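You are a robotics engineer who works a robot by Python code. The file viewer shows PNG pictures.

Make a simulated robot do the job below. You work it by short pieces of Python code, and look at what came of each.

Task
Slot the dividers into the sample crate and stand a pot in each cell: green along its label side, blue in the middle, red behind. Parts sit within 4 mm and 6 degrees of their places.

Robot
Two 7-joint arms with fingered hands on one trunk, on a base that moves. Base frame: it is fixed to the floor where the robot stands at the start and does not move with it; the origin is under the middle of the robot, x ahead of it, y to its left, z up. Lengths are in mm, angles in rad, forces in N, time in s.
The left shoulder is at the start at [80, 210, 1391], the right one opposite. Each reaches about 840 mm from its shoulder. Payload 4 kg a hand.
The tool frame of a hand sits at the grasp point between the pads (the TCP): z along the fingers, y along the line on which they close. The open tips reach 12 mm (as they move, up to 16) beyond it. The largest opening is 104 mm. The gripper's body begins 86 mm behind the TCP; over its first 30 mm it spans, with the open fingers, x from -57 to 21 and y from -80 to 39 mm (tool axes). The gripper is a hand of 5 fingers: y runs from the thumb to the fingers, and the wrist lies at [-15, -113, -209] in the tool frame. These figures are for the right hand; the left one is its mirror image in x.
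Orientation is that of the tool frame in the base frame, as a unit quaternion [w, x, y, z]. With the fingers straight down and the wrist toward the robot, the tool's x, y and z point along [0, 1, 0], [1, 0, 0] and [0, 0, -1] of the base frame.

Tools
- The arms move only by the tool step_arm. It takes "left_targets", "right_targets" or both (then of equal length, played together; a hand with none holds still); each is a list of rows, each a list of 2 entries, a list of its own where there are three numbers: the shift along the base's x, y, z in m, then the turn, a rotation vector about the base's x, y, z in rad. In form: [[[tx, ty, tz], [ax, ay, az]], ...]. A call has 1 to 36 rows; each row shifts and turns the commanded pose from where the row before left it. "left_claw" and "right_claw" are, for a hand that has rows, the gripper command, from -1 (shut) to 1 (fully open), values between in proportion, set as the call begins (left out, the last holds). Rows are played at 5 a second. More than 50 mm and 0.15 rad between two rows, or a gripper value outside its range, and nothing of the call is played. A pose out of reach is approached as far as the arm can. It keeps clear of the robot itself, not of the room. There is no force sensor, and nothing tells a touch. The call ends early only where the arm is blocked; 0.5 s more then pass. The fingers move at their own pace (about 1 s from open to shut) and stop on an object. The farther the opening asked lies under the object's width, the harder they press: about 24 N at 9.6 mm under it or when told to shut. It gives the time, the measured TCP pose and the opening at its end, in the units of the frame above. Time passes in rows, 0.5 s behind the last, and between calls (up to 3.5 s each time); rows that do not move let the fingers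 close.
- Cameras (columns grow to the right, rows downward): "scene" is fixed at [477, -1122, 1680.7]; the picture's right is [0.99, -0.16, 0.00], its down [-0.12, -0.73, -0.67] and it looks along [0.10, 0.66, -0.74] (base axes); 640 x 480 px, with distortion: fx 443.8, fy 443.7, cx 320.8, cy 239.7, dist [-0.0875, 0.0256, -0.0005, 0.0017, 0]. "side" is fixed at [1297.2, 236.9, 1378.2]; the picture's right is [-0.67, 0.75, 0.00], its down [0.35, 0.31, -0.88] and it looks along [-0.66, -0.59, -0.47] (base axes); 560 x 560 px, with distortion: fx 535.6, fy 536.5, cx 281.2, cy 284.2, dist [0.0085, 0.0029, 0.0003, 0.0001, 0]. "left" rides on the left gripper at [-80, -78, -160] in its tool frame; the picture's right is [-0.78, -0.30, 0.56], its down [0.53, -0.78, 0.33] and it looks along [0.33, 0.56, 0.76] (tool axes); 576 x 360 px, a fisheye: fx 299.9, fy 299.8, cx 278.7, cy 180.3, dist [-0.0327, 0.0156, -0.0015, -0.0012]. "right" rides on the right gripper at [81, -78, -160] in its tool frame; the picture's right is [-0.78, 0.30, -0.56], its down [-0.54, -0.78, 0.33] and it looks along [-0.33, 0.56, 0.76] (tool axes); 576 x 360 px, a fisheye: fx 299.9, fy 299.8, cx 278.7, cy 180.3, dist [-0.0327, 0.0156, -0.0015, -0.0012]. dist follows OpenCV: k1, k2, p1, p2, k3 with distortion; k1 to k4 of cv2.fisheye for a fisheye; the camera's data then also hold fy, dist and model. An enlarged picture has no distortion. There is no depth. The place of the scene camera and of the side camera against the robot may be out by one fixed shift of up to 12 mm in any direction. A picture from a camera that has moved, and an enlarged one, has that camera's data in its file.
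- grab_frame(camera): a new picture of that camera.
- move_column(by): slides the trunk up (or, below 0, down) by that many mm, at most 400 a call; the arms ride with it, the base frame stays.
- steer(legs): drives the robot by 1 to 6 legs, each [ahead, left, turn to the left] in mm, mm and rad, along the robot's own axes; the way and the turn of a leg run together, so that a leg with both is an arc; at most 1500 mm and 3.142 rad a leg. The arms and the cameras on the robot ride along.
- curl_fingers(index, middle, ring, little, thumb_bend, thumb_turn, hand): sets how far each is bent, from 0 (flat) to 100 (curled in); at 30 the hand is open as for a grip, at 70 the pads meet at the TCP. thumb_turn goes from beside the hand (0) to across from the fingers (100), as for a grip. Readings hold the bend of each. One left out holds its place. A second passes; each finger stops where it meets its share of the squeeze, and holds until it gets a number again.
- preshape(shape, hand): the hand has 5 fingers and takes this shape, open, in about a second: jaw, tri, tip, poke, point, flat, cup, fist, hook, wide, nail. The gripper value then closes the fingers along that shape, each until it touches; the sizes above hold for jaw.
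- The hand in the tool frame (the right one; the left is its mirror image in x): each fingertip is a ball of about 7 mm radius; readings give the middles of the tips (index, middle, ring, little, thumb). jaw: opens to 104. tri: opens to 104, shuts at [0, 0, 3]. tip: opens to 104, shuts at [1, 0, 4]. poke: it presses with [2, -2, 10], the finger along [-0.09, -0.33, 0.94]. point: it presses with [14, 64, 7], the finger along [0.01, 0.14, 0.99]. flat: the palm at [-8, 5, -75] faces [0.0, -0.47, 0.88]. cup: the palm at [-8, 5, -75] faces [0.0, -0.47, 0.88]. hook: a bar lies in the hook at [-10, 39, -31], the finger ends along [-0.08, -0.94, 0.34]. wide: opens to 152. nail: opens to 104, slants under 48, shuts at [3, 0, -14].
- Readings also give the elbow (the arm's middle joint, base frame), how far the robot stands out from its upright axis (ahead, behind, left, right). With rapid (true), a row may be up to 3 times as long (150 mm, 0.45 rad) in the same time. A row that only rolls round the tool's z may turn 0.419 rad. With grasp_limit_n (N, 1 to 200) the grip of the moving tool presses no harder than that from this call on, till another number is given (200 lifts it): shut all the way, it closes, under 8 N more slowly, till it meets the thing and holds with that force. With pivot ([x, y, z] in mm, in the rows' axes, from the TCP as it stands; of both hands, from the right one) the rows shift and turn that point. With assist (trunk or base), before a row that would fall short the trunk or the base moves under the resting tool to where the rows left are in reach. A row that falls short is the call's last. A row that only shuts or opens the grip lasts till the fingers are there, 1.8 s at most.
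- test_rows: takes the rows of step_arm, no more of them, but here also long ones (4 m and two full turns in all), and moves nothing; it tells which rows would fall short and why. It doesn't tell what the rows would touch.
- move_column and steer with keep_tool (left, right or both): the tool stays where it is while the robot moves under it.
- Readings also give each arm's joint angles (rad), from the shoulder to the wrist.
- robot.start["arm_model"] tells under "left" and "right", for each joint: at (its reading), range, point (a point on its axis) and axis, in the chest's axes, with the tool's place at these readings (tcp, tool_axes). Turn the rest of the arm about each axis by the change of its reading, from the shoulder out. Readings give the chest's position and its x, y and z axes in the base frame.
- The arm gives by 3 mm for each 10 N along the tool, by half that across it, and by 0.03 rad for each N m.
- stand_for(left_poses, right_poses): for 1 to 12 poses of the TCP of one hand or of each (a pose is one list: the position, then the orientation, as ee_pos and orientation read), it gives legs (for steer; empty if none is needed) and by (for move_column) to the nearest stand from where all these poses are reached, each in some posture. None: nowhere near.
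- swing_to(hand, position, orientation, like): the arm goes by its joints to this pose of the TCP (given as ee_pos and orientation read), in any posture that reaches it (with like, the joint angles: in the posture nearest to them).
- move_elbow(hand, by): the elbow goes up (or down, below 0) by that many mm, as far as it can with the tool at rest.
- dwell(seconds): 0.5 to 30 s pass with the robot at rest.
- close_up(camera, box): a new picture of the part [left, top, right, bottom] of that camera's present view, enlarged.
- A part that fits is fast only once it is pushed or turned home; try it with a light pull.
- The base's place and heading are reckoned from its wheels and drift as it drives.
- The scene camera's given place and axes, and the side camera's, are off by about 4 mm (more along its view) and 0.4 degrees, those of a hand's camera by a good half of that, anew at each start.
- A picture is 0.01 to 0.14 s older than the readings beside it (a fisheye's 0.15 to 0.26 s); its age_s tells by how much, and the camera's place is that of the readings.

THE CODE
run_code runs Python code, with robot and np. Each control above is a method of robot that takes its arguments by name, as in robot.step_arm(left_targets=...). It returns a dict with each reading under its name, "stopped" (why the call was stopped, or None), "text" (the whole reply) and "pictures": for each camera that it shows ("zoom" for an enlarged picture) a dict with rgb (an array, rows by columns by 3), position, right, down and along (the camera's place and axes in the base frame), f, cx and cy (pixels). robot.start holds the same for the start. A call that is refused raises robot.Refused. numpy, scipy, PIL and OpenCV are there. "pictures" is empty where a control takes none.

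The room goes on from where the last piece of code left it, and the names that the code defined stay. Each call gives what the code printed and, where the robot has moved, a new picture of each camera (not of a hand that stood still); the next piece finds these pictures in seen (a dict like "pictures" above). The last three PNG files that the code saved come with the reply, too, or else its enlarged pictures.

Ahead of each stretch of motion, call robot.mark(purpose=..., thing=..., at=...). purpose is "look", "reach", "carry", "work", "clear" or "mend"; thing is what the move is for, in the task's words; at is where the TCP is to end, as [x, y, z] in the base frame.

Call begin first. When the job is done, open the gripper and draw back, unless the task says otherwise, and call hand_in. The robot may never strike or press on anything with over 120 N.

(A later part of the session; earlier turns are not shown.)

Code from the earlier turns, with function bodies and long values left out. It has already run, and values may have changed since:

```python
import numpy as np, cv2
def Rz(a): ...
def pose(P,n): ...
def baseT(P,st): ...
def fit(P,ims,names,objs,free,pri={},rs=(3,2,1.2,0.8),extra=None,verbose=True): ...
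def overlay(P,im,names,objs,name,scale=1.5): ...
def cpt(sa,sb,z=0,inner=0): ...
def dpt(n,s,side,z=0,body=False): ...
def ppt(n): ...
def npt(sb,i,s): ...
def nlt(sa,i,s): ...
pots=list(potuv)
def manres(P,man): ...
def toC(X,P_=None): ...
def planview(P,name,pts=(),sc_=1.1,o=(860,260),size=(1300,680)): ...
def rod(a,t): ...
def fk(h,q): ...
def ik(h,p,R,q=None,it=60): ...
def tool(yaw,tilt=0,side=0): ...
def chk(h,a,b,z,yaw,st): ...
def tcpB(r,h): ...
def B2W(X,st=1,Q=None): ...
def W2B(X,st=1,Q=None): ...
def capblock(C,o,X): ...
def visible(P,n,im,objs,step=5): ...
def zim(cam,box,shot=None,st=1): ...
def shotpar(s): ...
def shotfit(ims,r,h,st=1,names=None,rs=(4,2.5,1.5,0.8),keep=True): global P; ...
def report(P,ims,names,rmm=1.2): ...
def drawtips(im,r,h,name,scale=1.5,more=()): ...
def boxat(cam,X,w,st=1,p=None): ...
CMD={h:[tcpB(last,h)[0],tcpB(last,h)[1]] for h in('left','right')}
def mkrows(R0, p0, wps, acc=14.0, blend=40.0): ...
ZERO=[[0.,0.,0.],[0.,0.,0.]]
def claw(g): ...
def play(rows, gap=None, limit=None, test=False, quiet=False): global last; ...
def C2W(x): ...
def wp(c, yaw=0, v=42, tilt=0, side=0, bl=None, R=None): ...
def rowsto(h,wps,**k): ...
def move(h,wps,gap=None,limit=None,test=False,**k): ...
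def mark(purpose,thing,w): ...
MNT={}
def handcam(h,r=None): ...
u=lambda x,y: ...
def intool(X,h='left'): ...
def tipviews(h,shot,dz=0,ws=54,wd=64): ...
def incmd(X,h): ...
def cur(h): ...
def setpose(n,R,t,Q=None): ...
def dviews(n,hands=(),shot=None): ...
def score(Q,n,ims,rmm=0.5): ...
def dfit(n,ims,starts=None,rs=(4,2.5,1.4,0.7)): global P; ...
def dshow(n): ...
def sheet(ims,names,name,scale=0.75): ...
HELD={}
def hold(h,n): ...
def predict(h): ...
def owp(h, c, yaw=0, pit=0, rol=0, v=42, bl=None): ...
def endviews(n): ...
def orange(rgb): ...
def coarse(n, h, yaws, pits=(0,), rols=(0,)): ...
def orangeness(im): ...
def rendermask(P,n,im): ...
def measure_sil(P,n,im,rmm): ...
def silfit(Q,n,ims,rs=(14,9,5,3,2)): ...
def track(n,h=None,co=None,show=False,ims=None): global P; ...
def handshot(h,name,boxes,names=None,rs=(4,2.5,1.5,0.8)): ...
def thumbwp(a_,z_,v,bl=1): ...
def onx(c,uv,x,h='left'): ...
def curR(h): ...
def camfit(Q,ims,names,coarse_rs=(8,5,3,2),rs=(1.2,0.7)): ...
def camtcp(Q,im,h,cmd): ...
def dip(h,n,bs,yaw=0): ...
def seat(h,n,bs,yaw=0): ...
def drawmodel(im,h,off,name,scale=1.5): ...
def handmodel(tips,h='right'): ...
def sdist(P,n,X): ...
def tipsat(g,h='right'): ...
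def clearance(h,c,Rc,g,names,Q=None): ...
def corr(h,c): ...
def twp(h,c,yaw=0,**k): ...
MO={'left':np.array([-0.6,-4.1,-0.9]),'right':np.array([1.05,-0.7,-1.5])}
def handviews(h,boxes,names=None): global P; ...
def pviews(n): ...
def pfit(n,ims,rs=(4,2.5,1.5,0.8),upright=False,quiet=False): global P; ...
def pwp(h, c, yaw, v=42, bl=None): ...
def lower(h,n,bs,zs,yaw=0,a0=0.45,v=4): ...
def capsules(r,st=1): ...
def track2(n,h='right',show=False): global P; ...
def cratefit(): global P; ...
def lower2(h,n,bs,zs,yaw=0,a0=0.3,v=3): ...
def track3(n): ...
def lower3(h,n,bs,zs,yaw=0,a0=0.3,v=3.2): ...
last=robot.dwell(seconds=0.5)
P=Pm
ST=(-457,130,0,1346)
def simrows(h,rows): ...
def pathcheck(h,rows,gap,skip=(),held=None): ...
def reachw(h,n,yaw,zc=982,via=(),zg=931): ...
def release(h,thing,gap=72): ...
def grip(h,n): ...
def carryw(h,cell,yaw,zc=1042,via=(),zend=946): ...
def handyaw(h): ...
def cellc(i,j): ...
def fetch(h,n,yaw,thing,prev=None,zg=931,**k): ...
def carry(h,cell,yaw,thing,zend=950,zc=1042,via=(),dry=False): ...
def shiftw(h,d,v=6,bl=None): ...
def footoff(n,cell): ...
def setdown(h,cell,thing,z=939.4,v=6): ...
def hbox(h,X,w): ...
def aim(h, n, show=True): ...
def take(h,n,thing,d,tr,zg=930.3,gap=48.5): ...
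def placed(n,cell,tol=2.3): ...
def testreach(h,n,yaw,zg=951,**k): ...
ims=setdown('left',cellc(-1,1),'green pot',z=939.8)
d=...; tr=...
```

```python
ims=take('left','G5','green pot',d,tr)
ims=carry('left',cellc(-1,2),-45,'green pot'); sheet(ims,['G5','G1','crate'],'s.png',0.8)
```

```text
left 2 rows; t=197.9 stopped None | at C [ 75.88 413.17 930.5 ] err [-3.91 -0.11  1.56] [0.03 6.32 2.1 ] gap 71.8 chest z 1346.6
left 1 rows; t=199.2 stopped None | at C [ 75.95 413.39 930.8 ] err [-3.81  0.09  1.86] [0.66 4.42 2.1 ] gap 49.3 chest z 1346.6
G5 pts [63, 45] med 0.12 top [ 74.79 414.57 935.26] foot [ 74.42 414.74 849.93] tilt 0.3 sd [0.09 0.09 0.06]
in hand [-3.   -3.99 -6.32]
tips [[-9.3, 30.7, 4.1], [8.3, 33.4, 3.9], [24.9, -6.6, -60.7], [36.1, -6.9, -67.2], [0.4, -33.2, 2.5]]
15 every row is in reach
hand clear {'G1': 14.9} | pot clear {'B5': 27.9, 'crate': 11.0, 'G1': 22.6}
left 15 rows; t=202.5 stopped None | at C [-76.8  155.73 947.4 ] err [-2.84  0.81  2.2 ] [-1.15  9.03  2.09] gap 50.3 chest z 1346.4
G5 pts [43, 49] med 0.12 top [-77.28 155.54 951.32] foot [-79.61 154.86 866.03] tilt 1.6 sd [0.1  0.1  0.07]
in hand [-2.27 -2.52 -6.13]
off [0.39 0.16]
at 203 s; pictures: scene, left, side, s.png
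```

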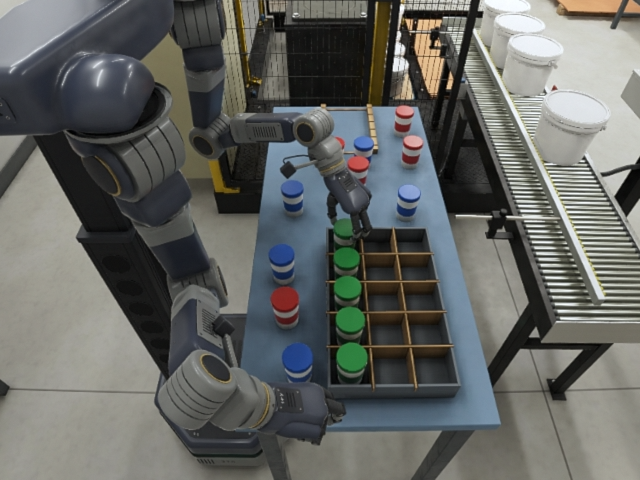

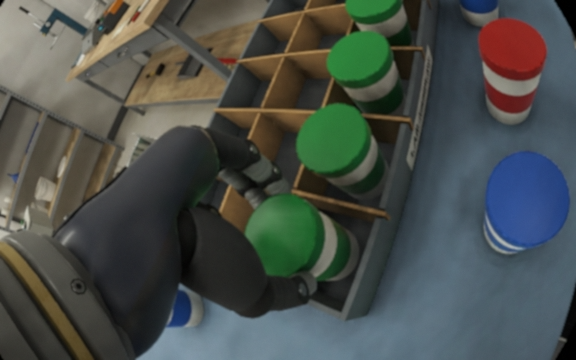

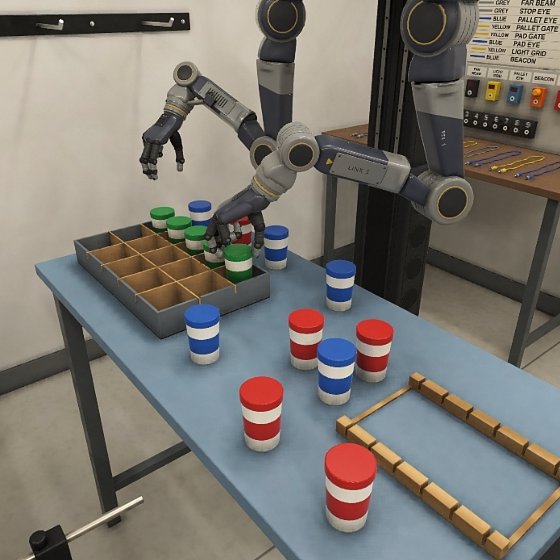

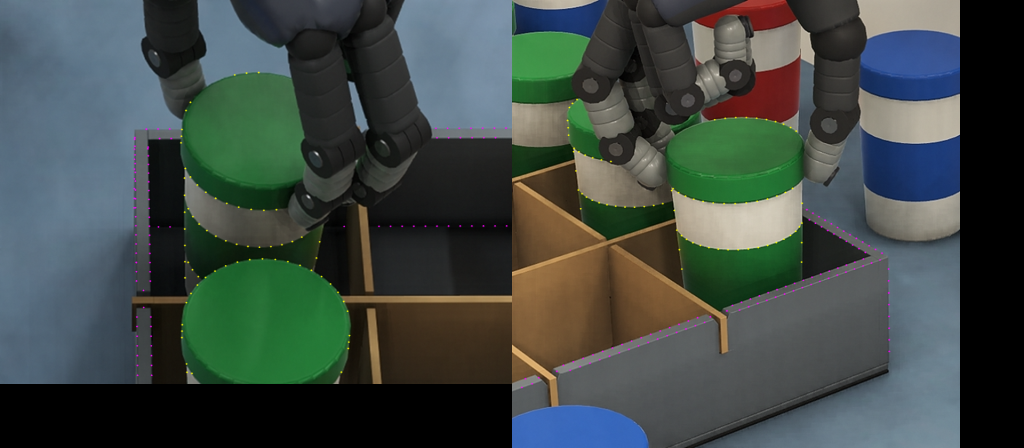

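```python
ims=setdown('left',cellc(-1,2),'green pot',z=940.0)
print(placed('G5',cellc(-1,2)))
for y in (-45,-60,-70): print(y,[np.round(chk('left',*toC(pose(P,'B1')[1])[:2],z,y,ST)[0],2) for z in (930,985,1037)],testreach('left','B1',y,zg=930))
```

```text
left 2 rows; t=203.3 stopped None | at C [-74.65 155.55 937.3 ] err [-2.38  0.15  3.42] [-0.53  7.13  2.09] gap 50.2 chest z 1346.5
G5 pts [34, 46] med 0.17 top [-75.26 156.16 940.39] foot [-76.07 156.54 855.06] tilt 0.6 sd [0.1  0.11 0.08]
off cell: top [2.4  0.78] foot [1.6  1.17]
True
10 every row is in reach
hand clear {'G1': 11.3, 'B1': 6.6, 'G5': 6.4} | pot clear {}
-45 [np.float64(0.37), np.float64(0.21), np.float64(0.08)] True
10 every row is in reach
hand clear {'G1': 11.3, 'B1': 6.6, 'G5': 6.4} | pot clear {}
-60 [np.float64(0.43), np.float64(0.28), np.float64(0.16)] True
10 every row is in reach
hand clear {'G1': 11.3, 'B1': 6.6, 'G5': 6.4} | pot clear {}
-70 [np.float64(0.48), np.float64(0.33), np.float64(0.22)] True
at 203 s; pictures: scene, left, side, 1024_zoom.png, 1025_zoom.png
```

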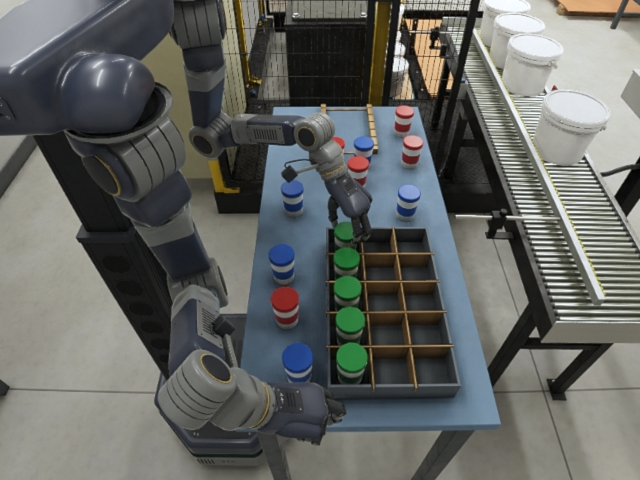

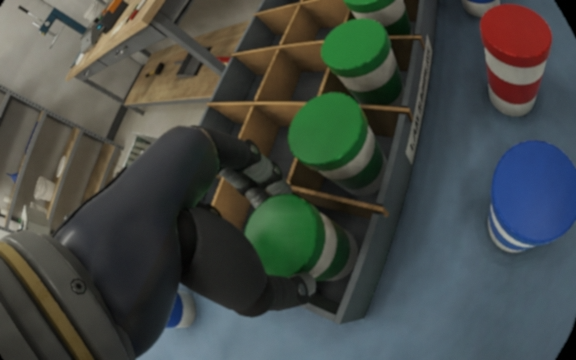

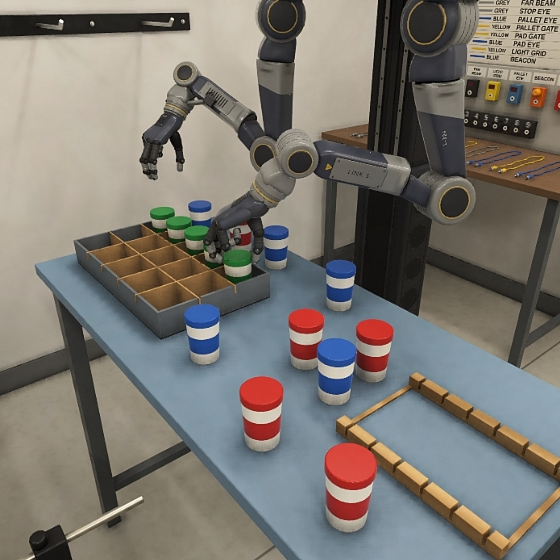

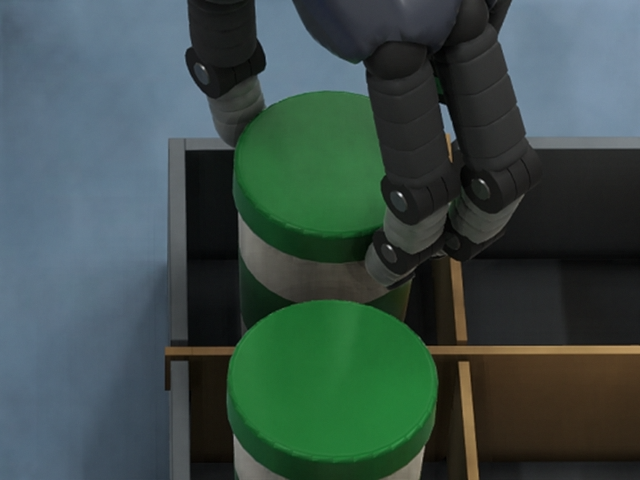

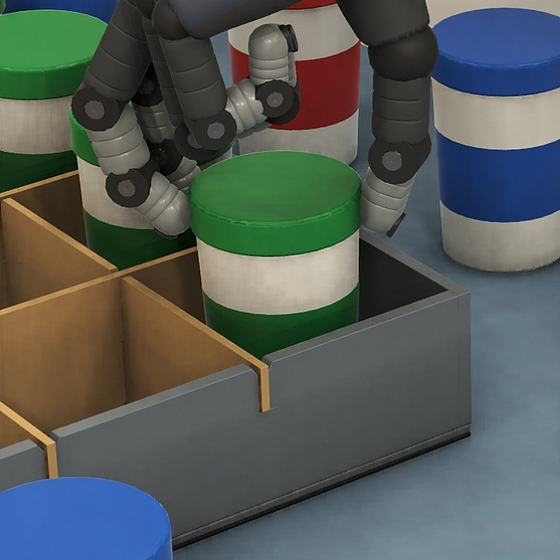

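```python
def setdown(h,cell,thing,z=939.9,v=6):
    n=HELD[h][0]; to,fo=footoff(n,cell); d=-(0.55*fo+0.45*to); dz=z-toC(pose(P,n)[1])[2]
    w=[shiftw(h,(d[0],d[1],dz*0.3),v=v,bl=2),shiftw(h,(d[0],d[1],dz),v=v)]
    mark('carry',thing,w[-1]); move(h,w); predict(h); P[n+'.z']=max(P[n+'.z'],5.0); ims=pviews(n); pfit(n,ims)
    to,fo=footoff(n,cell); print('off cell: top',to,'foot',fo); return ims
fetch('left','B1',-60,'blue pot',prev='green pot',zg=951); pfit('G5',pviews('G5')); d,tr=aim('left','B1')
```

```text
left 1 rows; t=204.8 stopped None | at C [-74.73 155.44 937.6 ] err [-2.48  0.05  3.72] [-0.53  7.13  2.09] gap 72.9 chest z 1346.5
left 10 rows; t=207.3 stopped None | at C [-205.97  310.46  953.  ] err [-4.12  1.01  2.7 ] [ 1.6   2.33 -0.67] gap 73.0 chest z 1346.5
elbow [-529.5   526.93 1170.1 ]
G5 pts [63, 64] med 0.16 top [-76.07 156.9  940.09] foot [-76.01 156.69 854.76] tilt 0.1 sd [0.08 0.08 0.06]
pts 356 median px 0.41 in1px 0.83
sd [0.11 0.11 0.14 0.48 0.36 0.25] rot [ 6.25 -4.99 -2.8 ] true tcp [-206.4   309.09  952.58] true-cmd [-4.65 -1.    2.28] expected [-4.6  -1.41  0.7 ]
pot - tcp [  0.07  -0.43 -17.41]
at 207 s; pictures: scene, left, side, s.png
```

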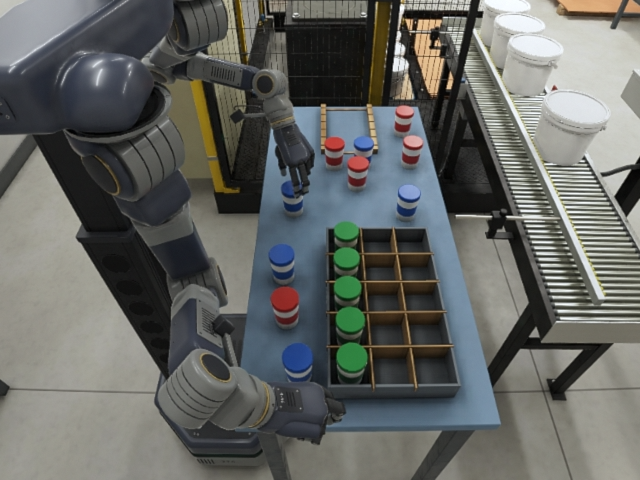

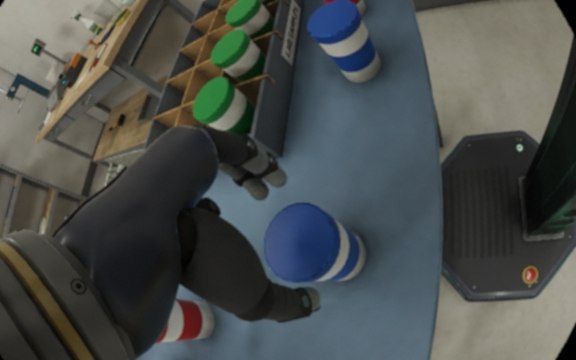

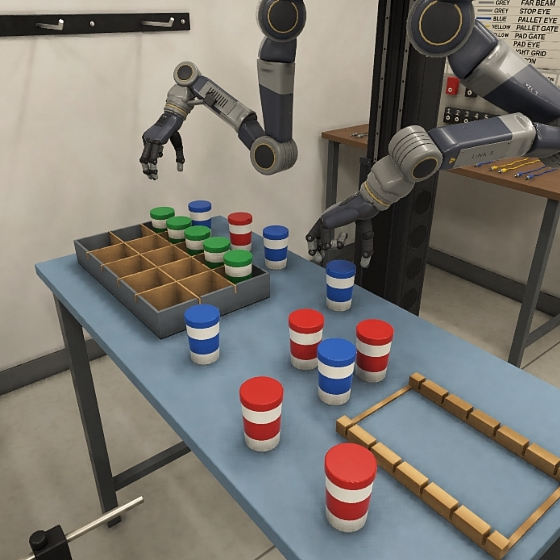

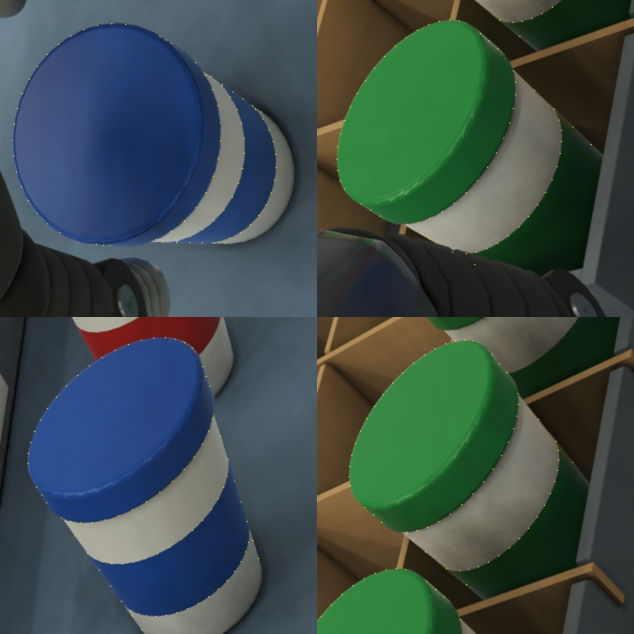

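```python
ims=take('left','B1','blue pot',d,tr)
ims=carry('left',cellc(0,0),-45,'blue pot',zc=1044)
if ims: sheet(ims,['B1','G2','crate'],'s.png',0.8)
```

```text
left 3 rows; t=208.1 stopped None | at C [-206.78  309.83  930.  ] err [-5.02  0.95  1.98] [ 1.6   2.33 -0.67] gap 73.0 chest z 1346.5
left 1 rows; t=209.4 stopped None | at C [-206.89  309.92  930.3 ] err [-5.12  1.05  2.28] [ 1.6   2.33 -0.67] gap 49.0 chest z 1346.5
B1 pts [57, 71] med 0.14 top [-205.86  308.23  935.14] foot [-206.04  308.12  849.81] tilt 0.1 sd [0.1  0.11 0.07]
in hand [-4.34 -0.86 -7.12]
tips [[-9.0, 31.7, 4.1], [8.5, 32.0, 3.8], [24.1, -6.9, -59.6], [36.6, -8.8, -65.7], [0.5, -33.2, 3.0]]
16 every row is in reach
hand clear {'G2': 23.3} | pot clear {'G5': 19.4, 'crate': 9.2, 'G1': 19.7, 'G2': 20.3}
left 16 rows; t=214.8 stopped None | at C [  0.     2.63 945.9 ] err [-2.23  1.6   1.51] [-2.23  3.83  0.2 ] gap 50.2 chest z 1345.7
B1 pts [53, 49] med 0.14 top [  0.12   4.03 949.89] foot [ -0.05   5.17 864.56] tilt 0.8 sd [0.1  0.1  0.07]
in hand [ 0.23 -3.52 -5.5 ]
off [-0.03  4.18]
at 215 s; pictures: scene, left, side, s.png
```

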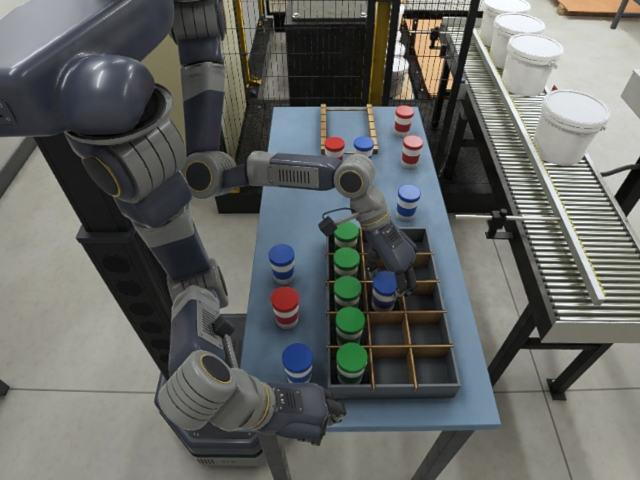

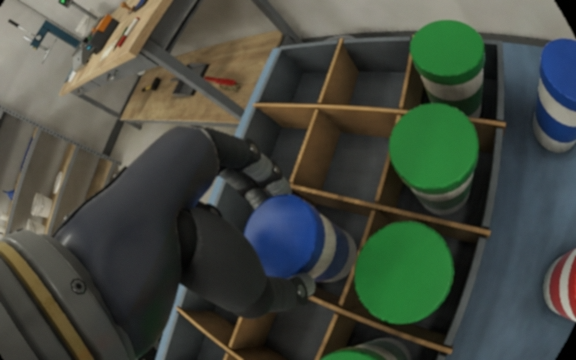

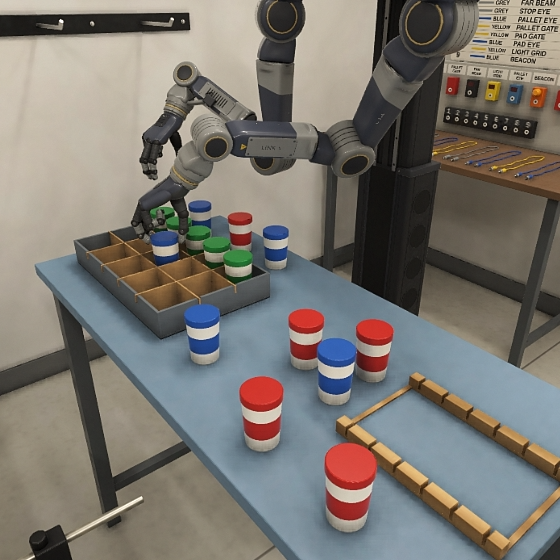

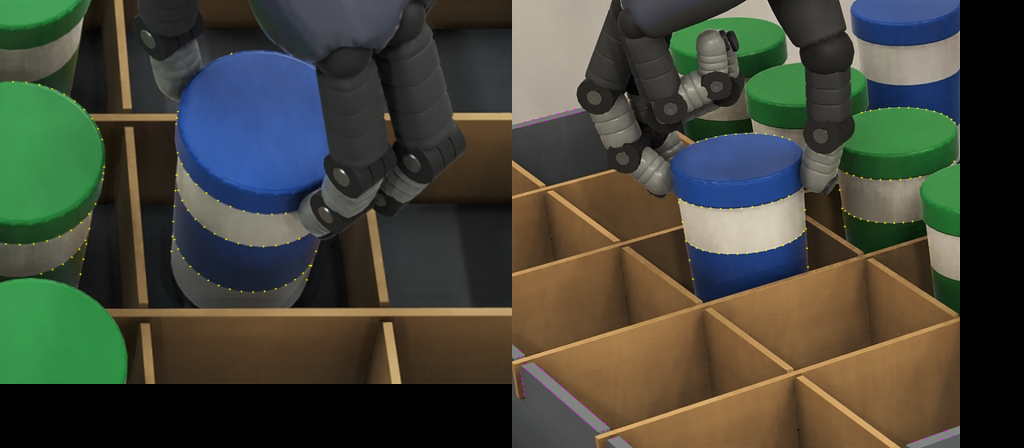

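```python
BIAS={'left':np.array([0,1.3]),'right':np.array([0,1.0])}
def carry(h,cell,yaw,thing,zend=950,zc=1044,via=(),dry=False):
    n=HELD[h][0]; t=toC(pose(P,n)[1]); dy=np.radians(yaw-handyaw(h)); d=(corr(h,[cell[0],cell[1],0])-Rz(dy)@corr(h,t))[:2]+BIAS[h]
    w=carryw(h,np.array(cell)-d,yaw,zc=zc,zend=zend+1.5,via=via); rows=rowsto(h,w)
    txt=robot.test_rows(**{h+'_targets':rows})['text']; print(len(rows),txt.splitlines()[0]); pathcheck(h,rows,50,held=n)
    if dry or 'every row is in reach' not in txt: print(txt); return None
    mark('carry',thing,w[-1]); play({h:rows}); predict(h)
    for i,k in enumerate('xy'): P[n+'.'+k]+=(Rz(P['crate.yaw'])@[d[0],d[1],0])[i]
    P[n+'.z']-=1.5
    ims=pviews(n); pfit(n,ims); hold(h,n); print('off',toC(pose(P,n)[1])[:2]-cell); return ims
ims=setdown('left',cellc(0,0),'blue pot',v=4)
if placed('B1',cellc(0,0)) and testreach('left','B5',-45):
    fetch('left','B5',-45,'blue pot',prev='blue pot',zg=951); pfit('B1',pviews('B1')); d,tr=aim('left','B5')
```

```text
left 4 rows; t=215.9 stopped None | at C [  0.18  -1.79 937.3 ] err [-2.12  1.97  2.9 ] [-0.33  4.45  0.2 ] gap 50.2 chest z 1345.7
B1 pts [46, 49] med 0.19 top [ -0.28  -0.7  940.31] foot [ -0.11  -0.54 854.97] tilt 0.2 sd [0.1  0.09 0.07]
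off cell: top [-0.43 -0.55] foot [-0.26 -0.39]
12 every row is in reach
hand clear {'G2': 17.8, 'B1': 4.6, 'B5': 11.3} | pot clear {}
left 1 rows; t=217.4 stopped None | at C [ -0.18  -1.44 936.7 ] err [-2.42  2.37  2.3 ] [-0.33  4.45  0.2 ] gap 73.9 chest z 1345.7
left 12 rows; t=220.3 stopped None | at C [ 89.73 291.77 952.1 ] err [-1.55  0.71  1.8 ] [1.28 2.52 0.2 ] gap 74.0 chest z 1346.0
elbow [-229.18  222.1  1109.8 ]
B1 pts [74, 54] med 0.23 top [ -0.15  -0.42 940.16] foot [ -0.19  -0.73 854.83] tilt 0.2 sd [0.07 0.08 0.07]
pts 417 median px 0.31 in1px 0.9
sd [0.17 0.07 0.06 0.32 0.67 0.18] rot [ 3.88 -2.05 -2.73] true tcp [ 86.76 293.82 952.45] true-cmd [-4.6   2.52  2.15] expected [-4.51 -0.09  0.7 ]
pot - tcp [  0.09  -2.63 -17.28]
at 220 s; pictures: scene, left, side, s.png
```

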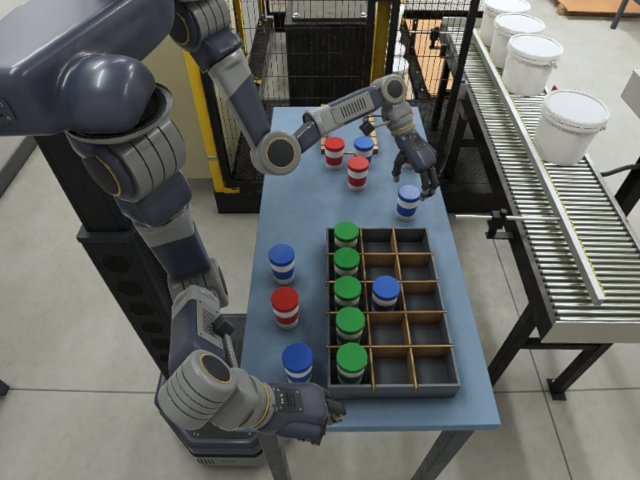

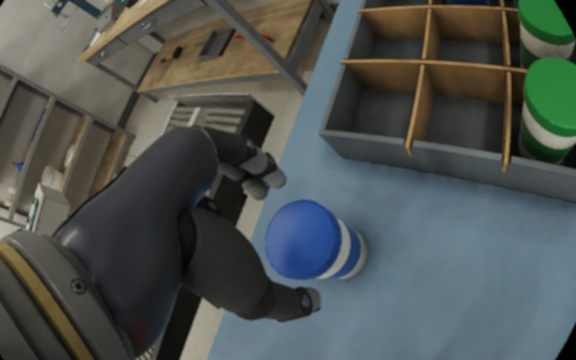

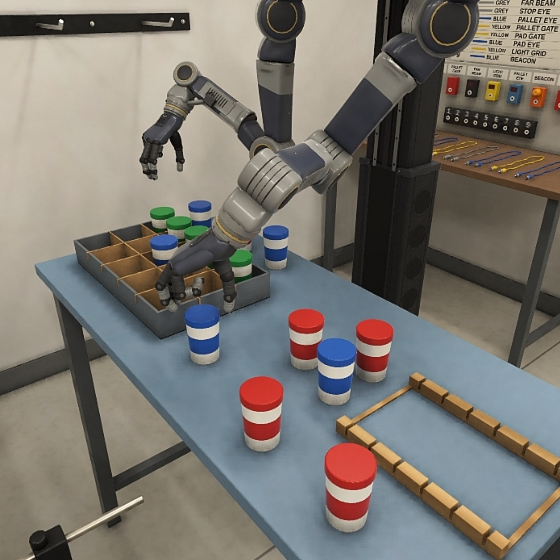

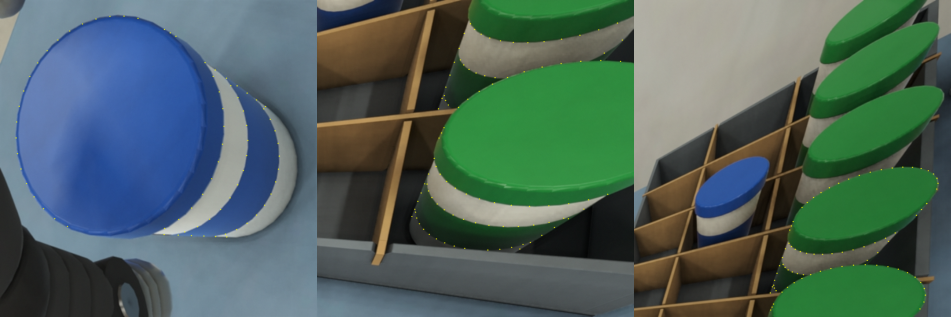

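```python
ims=take('left','B5','blue pot',d,tr)
BIAS['left']=np.array([0.3,0.])
ims=carry('left',cellc(0,1),-45,'blue pot',zc=1030)
if ims: sheet(ims,['B5','B1','crate'],'s.png',0.8)
```

```text
left 3 rows; t=221.2 stopped None | at C [ 88.59 289.27 929.1 ] err [-2.74  1.02  0.95] [1.28 2.52 0.2 ] gap 74.0 chest z 1346.0
left 1 rows; t=222.3 stopped None | at C [ 88.48 289.35 928.9 ] err [-2.84  1.12  0.75] [1.28 2.52 0.2 ] gap 48.8 chest z 1346.0
B5 pts [62, 66] med 0.12 top [ 87.83 289.91 935.19] foot [ 87.57 290.05 849.86] tilt 0.2 sd [0.09 0.09 0.06]
in hand [-1.69 -3.44 -7.05]
tips [[-8.5, 31.0, 4.3], [8.6, 31.1, 4.0], [25.9, -7.5, -60.4], [35.6, -7.6, -66.5], [-0.9, -33.0, 2.7]]
12 every row is in reach
hand clear {'G1': 21.1, 'B1': 13.4} | pot clear {'crate': 9.3, 'G1': 21.0, 'B1': 22.0}
left 12 rows; t=225.2 stopped None | at C [ -1.08  76.63 946.5 ] err [-3.6   0.43  2.03] [-3.63  7.19  0.19] gap 50.3 chest z 1345.7
B5 pts [45, 51] med 0.21 top [ -0.58  78.44 950.86] foot [ -1.56  79.   865.54] tilt 0.8 sd [0.09 0.1  0.07]
in hand [-1.01 -3.38 -6.41]
off [-0.73  0.83]
at 225 s; pictures: scene, left, side, s.png
```

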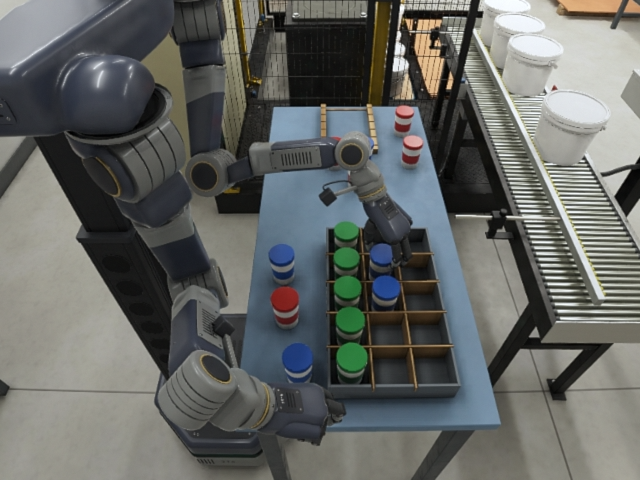

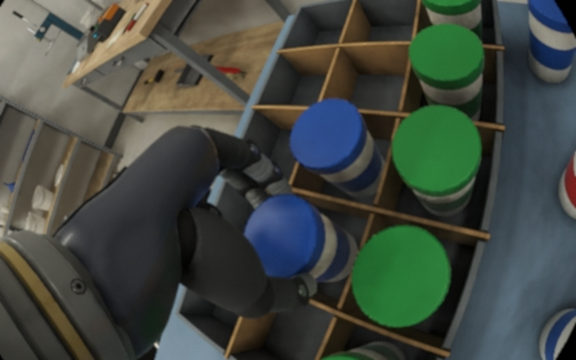

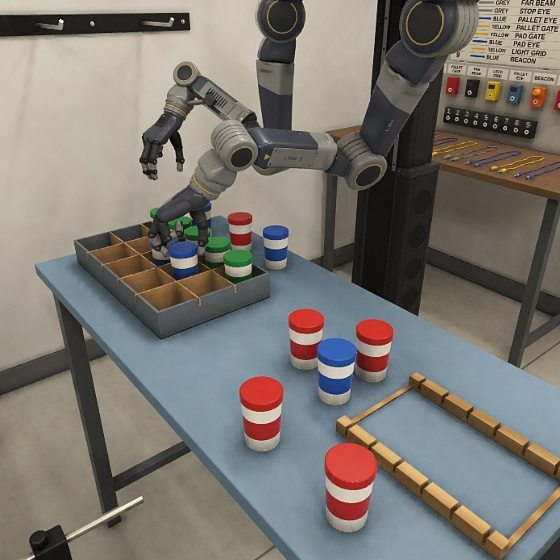

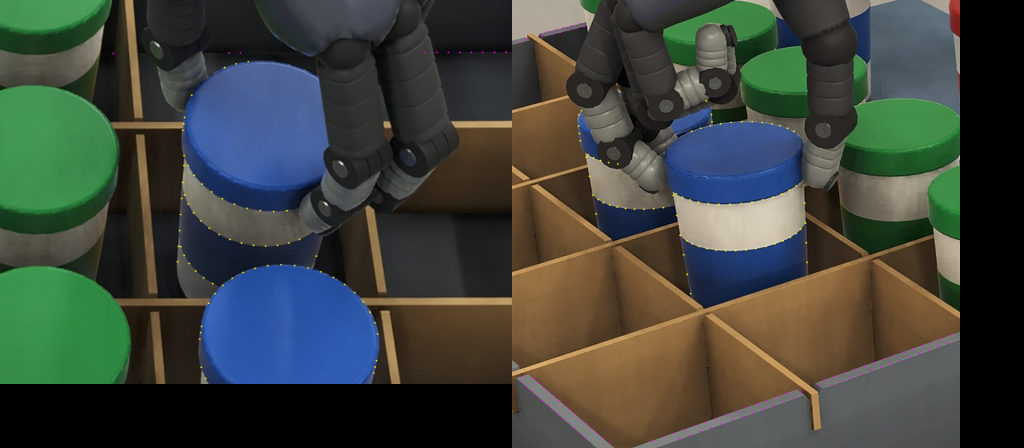

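```python
ims=setdown('left',cellc(0,1),'blue pot',v=5)
if placed('B5',cellc(0,1)) and testreach('left','B4',-45):
    fetch('left','B4',-45,'blue pot',prev='blue pot',zg=951); pfit('B5',pviews('B5')); d,tr=aim('left','B4')
```

```text
left 3 rows; t=226.3 stopped None | at C [  0.41  77.47 936.1 ] err [-3.08  2.35  2.6 ] [-3.63  7.19  0.19] gap 50.3 chest z 1346.4
B5 pts [41, 46] med 0.20 top [  0.2   77.85 940.53] foot [ -0.78  77.99 855.2 ] tilt 0.7 sd [0.1  0.1  0.07]
off cell: top [0.05 0.24] foot [-0.93  0.37]
15 every row is in reach
hand clear {'G1': 18.3, 'B1': 8.2, 'B5': 4.6, 'B4': 11.3, 'R2': 26.0} | pot clear {}
left 1 rows; t=227.8 stopped None | at C [  0.98  75.13 935.5 ] err [-2.88 -0.05  2.  ] [-3.63  7.19  0.19] gap 74.3 chest z 1346.4
left 15 rows; t=231.7 stopped None | at C [-10.  499.1 952.4] err [-2.32  1.17  2.1 ] [ 0.03  6.32 -0.42] gap 74.4 chest z 1347.4
elbow [-204.88  324.39 1098.5 ]
B5 pts [68, 61] med 0.28 top [ -0.45  78.46 940.2 ] foot [ -0.57  77.93 854.86] tilt 0.4 sd [0.08 0.08 0.06]
pts 204 median px 0.51 in1px 0.8
sd [0.18 0.21 0.14 0.94 0.91 0.48] rot [ 5.39 -4.04 -0.12] true tcp [-12.18 499.52 950.84] true-cmd [-4.65  1.23  0.54] expected [-5.44 -0.53  0.7 ]
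pot - tcp [ -0.79  -1.78 -15.66]
at 232 s; pictures: scene, left, side, s.png
```

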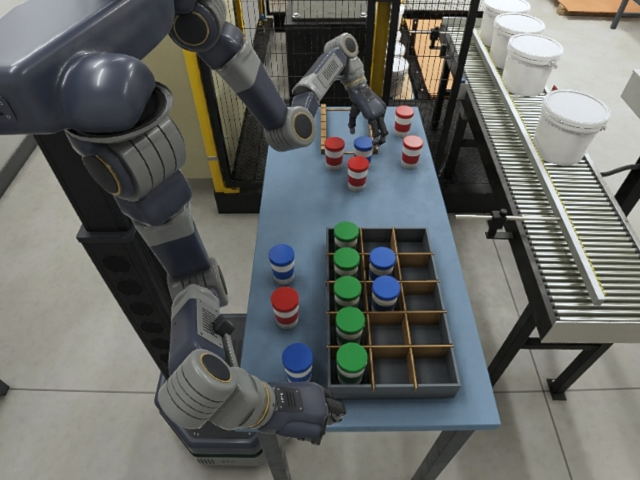

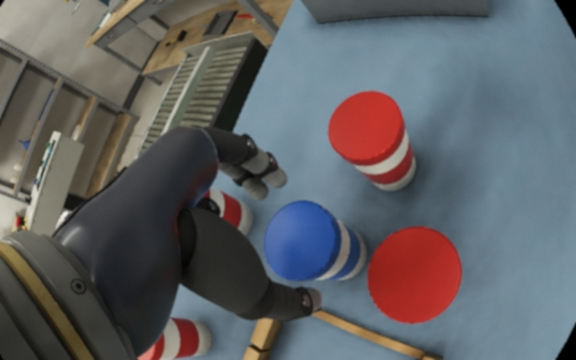

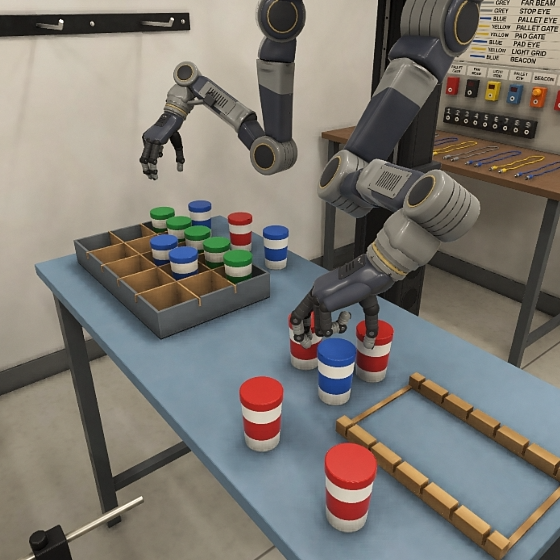

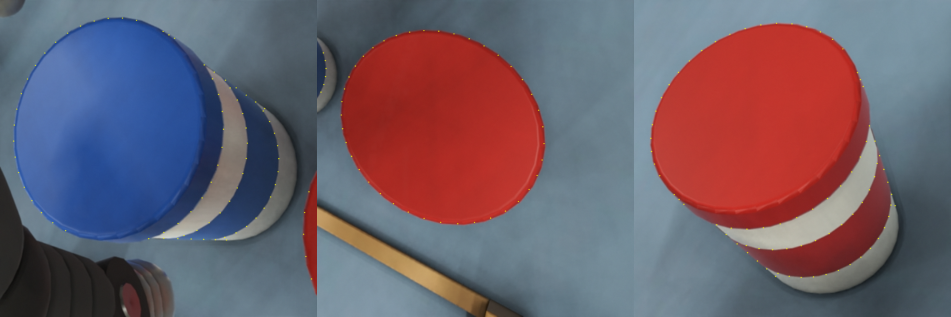

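```python
ims=take('left','B4','blue pot',d,tr)
BIAS['left']=np.array([0.,0.6])
ims=carry('left',cellc(0,2),-45,'blue pot',zc=1040)
if ims: sheet(ims,['B4','B5','crate'],'s.png',0.8)
```

```text
left 2 rows; t=232.4 stopped None | at C [-11.43 497.87 931.6 ] err [-2.87  1.81  1.84] [ 0.03  6.32 -2.32] gap 74.4 chest z 1347.4
left 1 rows; t=233.7 stopped None | at C [-10.49 497.   930.4 ] err [-2.07  0.81  0.64] [-1.24  3.8  -2.32] gap 48.6 chest z 1347.4
B4 pts [40, 61] med 0.13 top [-12.94 497.61 935.14] foot [-12.96 497.65 849.81] tilt 0.0 sd [0.1  0.09 0.07]
in hand [-2.49 -4.04 -5.38]
tips [[-9.2, 29.5, 4.6], [8.7, 31.3, 4.7], [25.4, -6.3, -59.7], [36.5, -6.9, -67.0], [0.2, -33.7, 3.2]]
16 every row is in reach
hand clear {'R2': 25.0, 'G5': 18.2, 'B5': 12.3} | pot clear {'R2': 26.1, 'R3': 19.6, 'crate': 9.0, 'G5': 18.2, 'B5': 19.8}
left 16 rows; t=237.8 stopped None | at C [  1.02 153.65 949.2 ] err [-2.18  0.37  3.08] [-1.95  7.79 -4.23] gap 49.9 chest z 1346.1
B4 pts [45, 55] med 0.14 top [ -0.37 155.97 951.31] foot [ -0.81 155.08 865.98] tilt 0.7 sd [0.1  0.09 0.06]
in hand [-0.89 -4.21 -5.2 ]
off [-0.52  0.59]
at 238 s; pictures: scene, left, side, s.png
```

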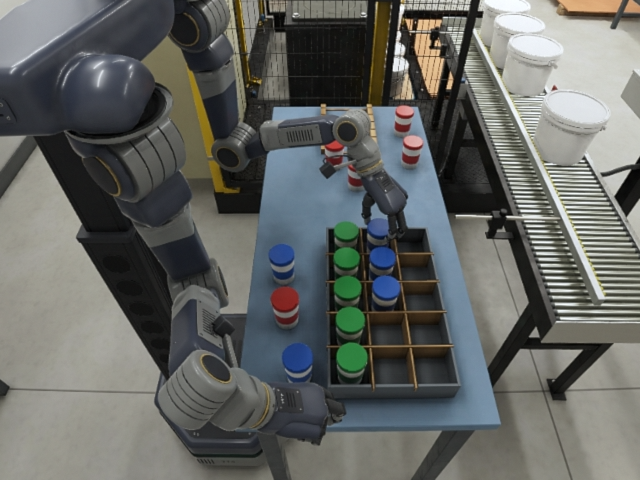

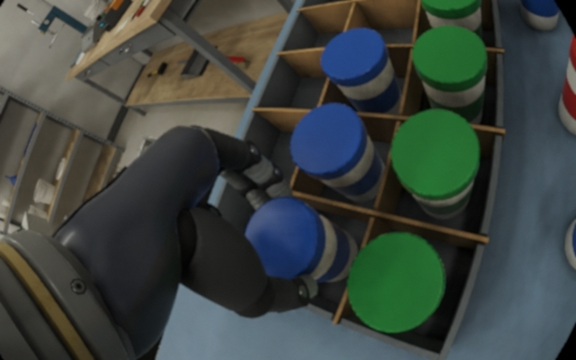

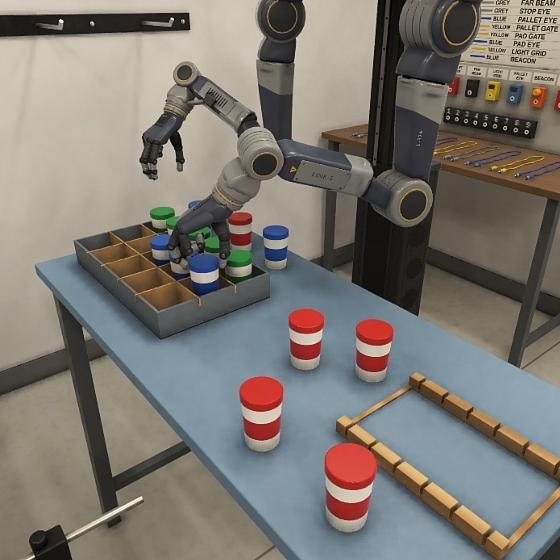

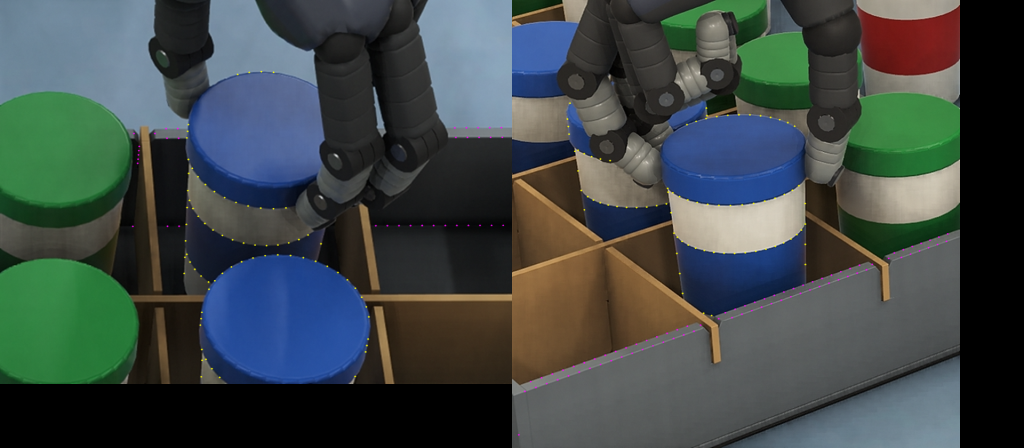

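```python
ims=setdown('left',cellc(0,2),'blue pot',v=5)
if placed('B4',cellc(0,2)) and testreach('left','R2',-45):
    fetch('left','R2',-45,'red pot',prev='blue pot',zg=951); pfit('B4',pviews('B4'))
for y in (0,12,20,30):
    w=[twp('right',(*toC(pose(P,'B3')[1])[:2],985),y,v=45,bl=26),twp('right',(*toC(pose(P,'B3')[1])[:2],930),y,v=26)]
    print(y,[np.round(chk('right',*toC(pose(P,'B3')[1])[:2],z,y,ST)[0],2) for z in (930,985,1037)]); rows=rowsto('right',w); play({'right':rows},test=True); pathcheck('right',rows,72)
```

```text
left 3 rows; t=238.7 stopped None | at C [  1.08 153.96 936.8 ] err [-2.82  0.89  2.09] [-1.95  7.79 -4.23] gap 49.9 chest z 1346.1
B4 pts [36, 49] med 0.13 top [  0.35 156.5  940.64] foot [ -0.39 155.3  855.32] tilt 0.9 sd [0.1  0.1  0.07]
off cell: top [0.2  1.13] foot [-0.54 -0.08]
13 every row is in reach
hand clear {'B4': 4.4, 'G5': 15.0, 'B5': 7.9, 'R3': 29.9, 'R2': 11.3} | pot clear {}
left 1 rows; t=240.2 stopped None | at C [  1.2  155.09 936.8 ] err [-2.52  1.99  2.09] [-1.95  7.79 -4.23] gap 74.4 chest z 1346.1
left 13 rows; t=243.2 stopped None | at C [-91.86 497.11 952.9 ] err [-1.69  0.66  2.6 ] [-2.49  7.6  -4.23] gap 74.4 chest z 1344.5
elbow [-318.35  359.52 1049.6 ]
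B4 pts [62, 64] med 0.16 top [ -0.34 155.69 940.23] foot [ -0.45 155.18 854.9 ] tilt 0.3 sd [0.08 0.08 0.06]
0 [np.float64(0.39), np.float64(0.23), np.float64(0.1)]
8 rows: every row is in reach
right fingertips at the last pose, as now bent (base frame): [[540.0, -747.0, 925.0], [538.0, -764.0, 925.0], [485.0, -773.0, 984.0], [482.0, -783.0, 991.0], [452.0, -742.0, 926.0]]
hand clear {'G4': 9.6, 'B3': 6.6} | pot clear {}
12 [np.float64(0.43), np.float64(0.28), np.float64(0.16)]
8 rows: every row is in reach
right fingertips at the last pose, as now bent (base frame): [[538.0, -738.0, 925.0], [540.0, -755.0, 925.0], [490.0, -774.0, 984.0], [489.0, -785.0, 991.0], [452.0, -751.0, 926.0]]
hand clear {'G4': 9.2, 'B3': 6.6} | pot clear {}
20 [np.float64(0.47), np.float64(0.32), np.float64(0.21)]
8 rows: every row is in reach
right fingertips at the last pose, as now bent (base frame): [[536.0, -732.0, 925.0], [540.0, -749.0, 925.0], [493.0, -775.0, 984.0], [494.0, -786.0, 991.0], [452.0, -757.0, 926.0]]
hand clear {'G4': 11.6, 'B3': 6.6} | pot clear {}
30 [np.float64(0.51), np.float64(0.37), np.float64(0.07)]
8 rows: every row is in reach
right fingertips at the last pose, as now bent (base frame): [[533.0, -725.0, 925.0], [540.0, -741.0, 925.0], [498.0, -775.0, 984.0], [501.0, -785.0, 991.0], [455.0, -765.0, 926.0]]
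hand clear {'G4': 17.2, 'B3': 6.6} | pot clear {}
at 243 s; pictures: scene, left, side, 1092_zoom.png, 1096_zoom.png, 1097_zoom.png
```

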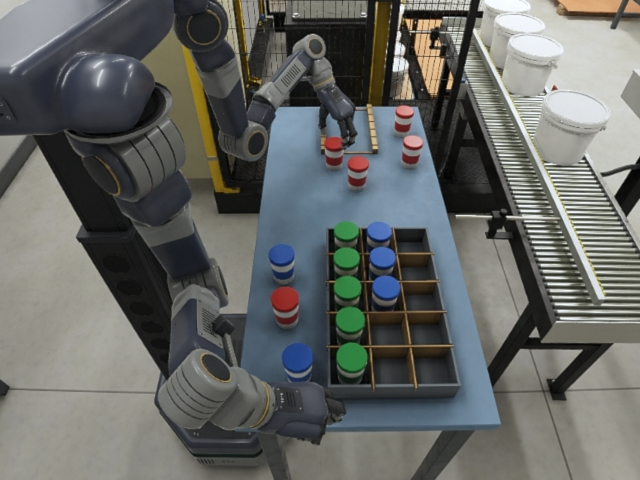

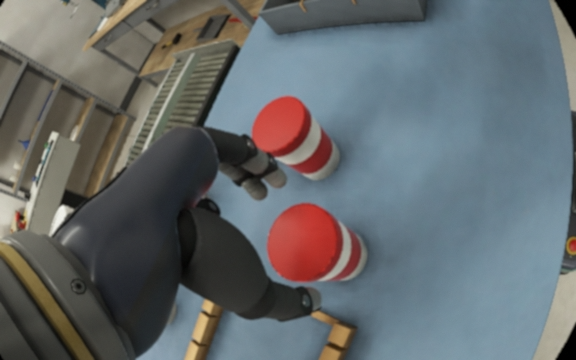

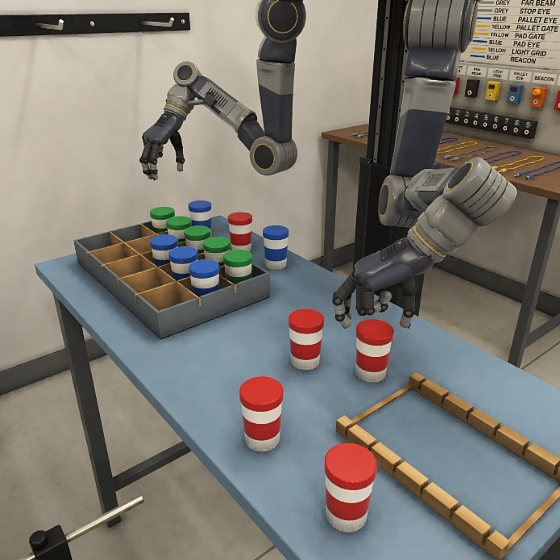

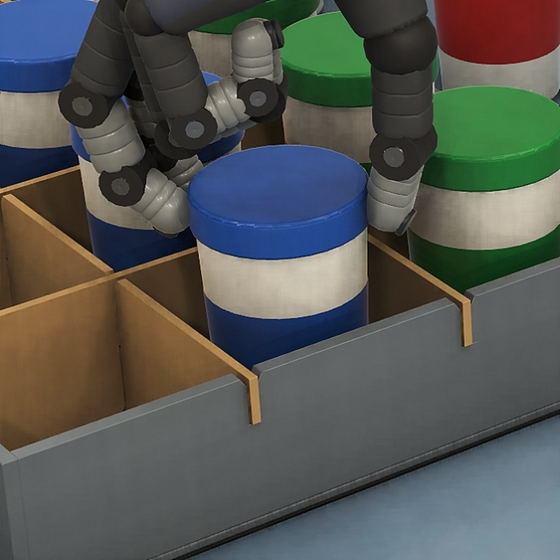

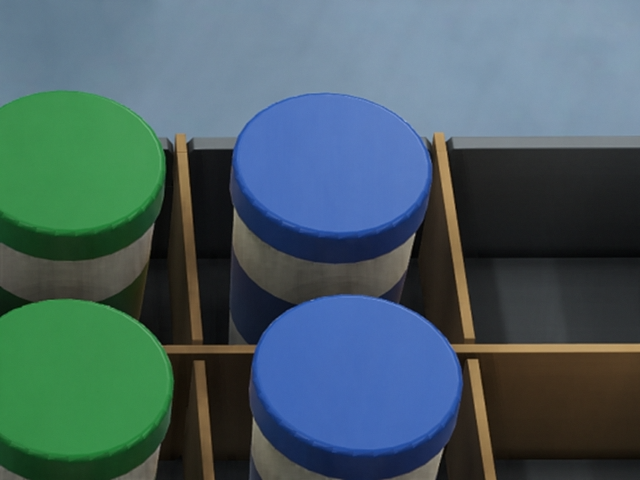

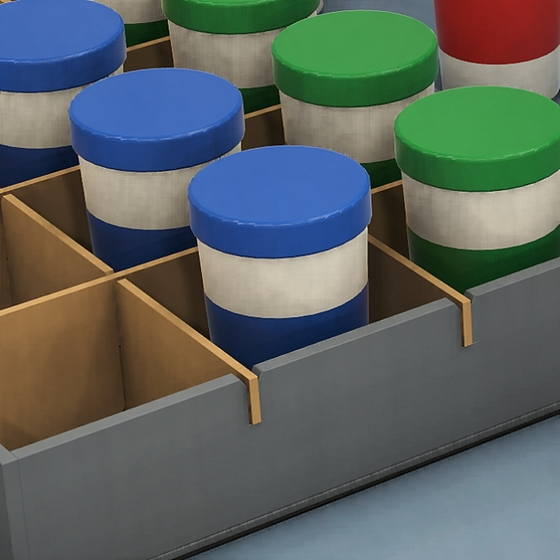

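```python
a,b,_=toC(pose(P,'B3')[1])
w=[twp('right',(a,b,985),23,v=45,bl=26),twp('right',(a,b,952),23,v=26)]
mark('reach','blue pot',w[-1]); move('right',w); d,tr=aim('right','B3')
```

```text
right 7 rows; t=245.8 stopped None | at C [-177.19 -152.86  950.2 ] err [ 0.47  0.34 -0.8 ] [  0.35  -2.81 -10.39] gap 72.8 chest z 1346.9
pts 344 median px 0.33 in1px 0.89
sd [0.11 0.17 0.11 0.65 0.54 0.31] rot [0.98 0.04 4.31] true tcp [-178.5  -152.98  951.61] true-cmd [-0.89  0.29  0.61] expected [ 0.19 -0.3   1.  ]
pot - tcp [  1.08  -0.59 -16.44]
at 246 s; pictures: scene, right, side, s.png
```

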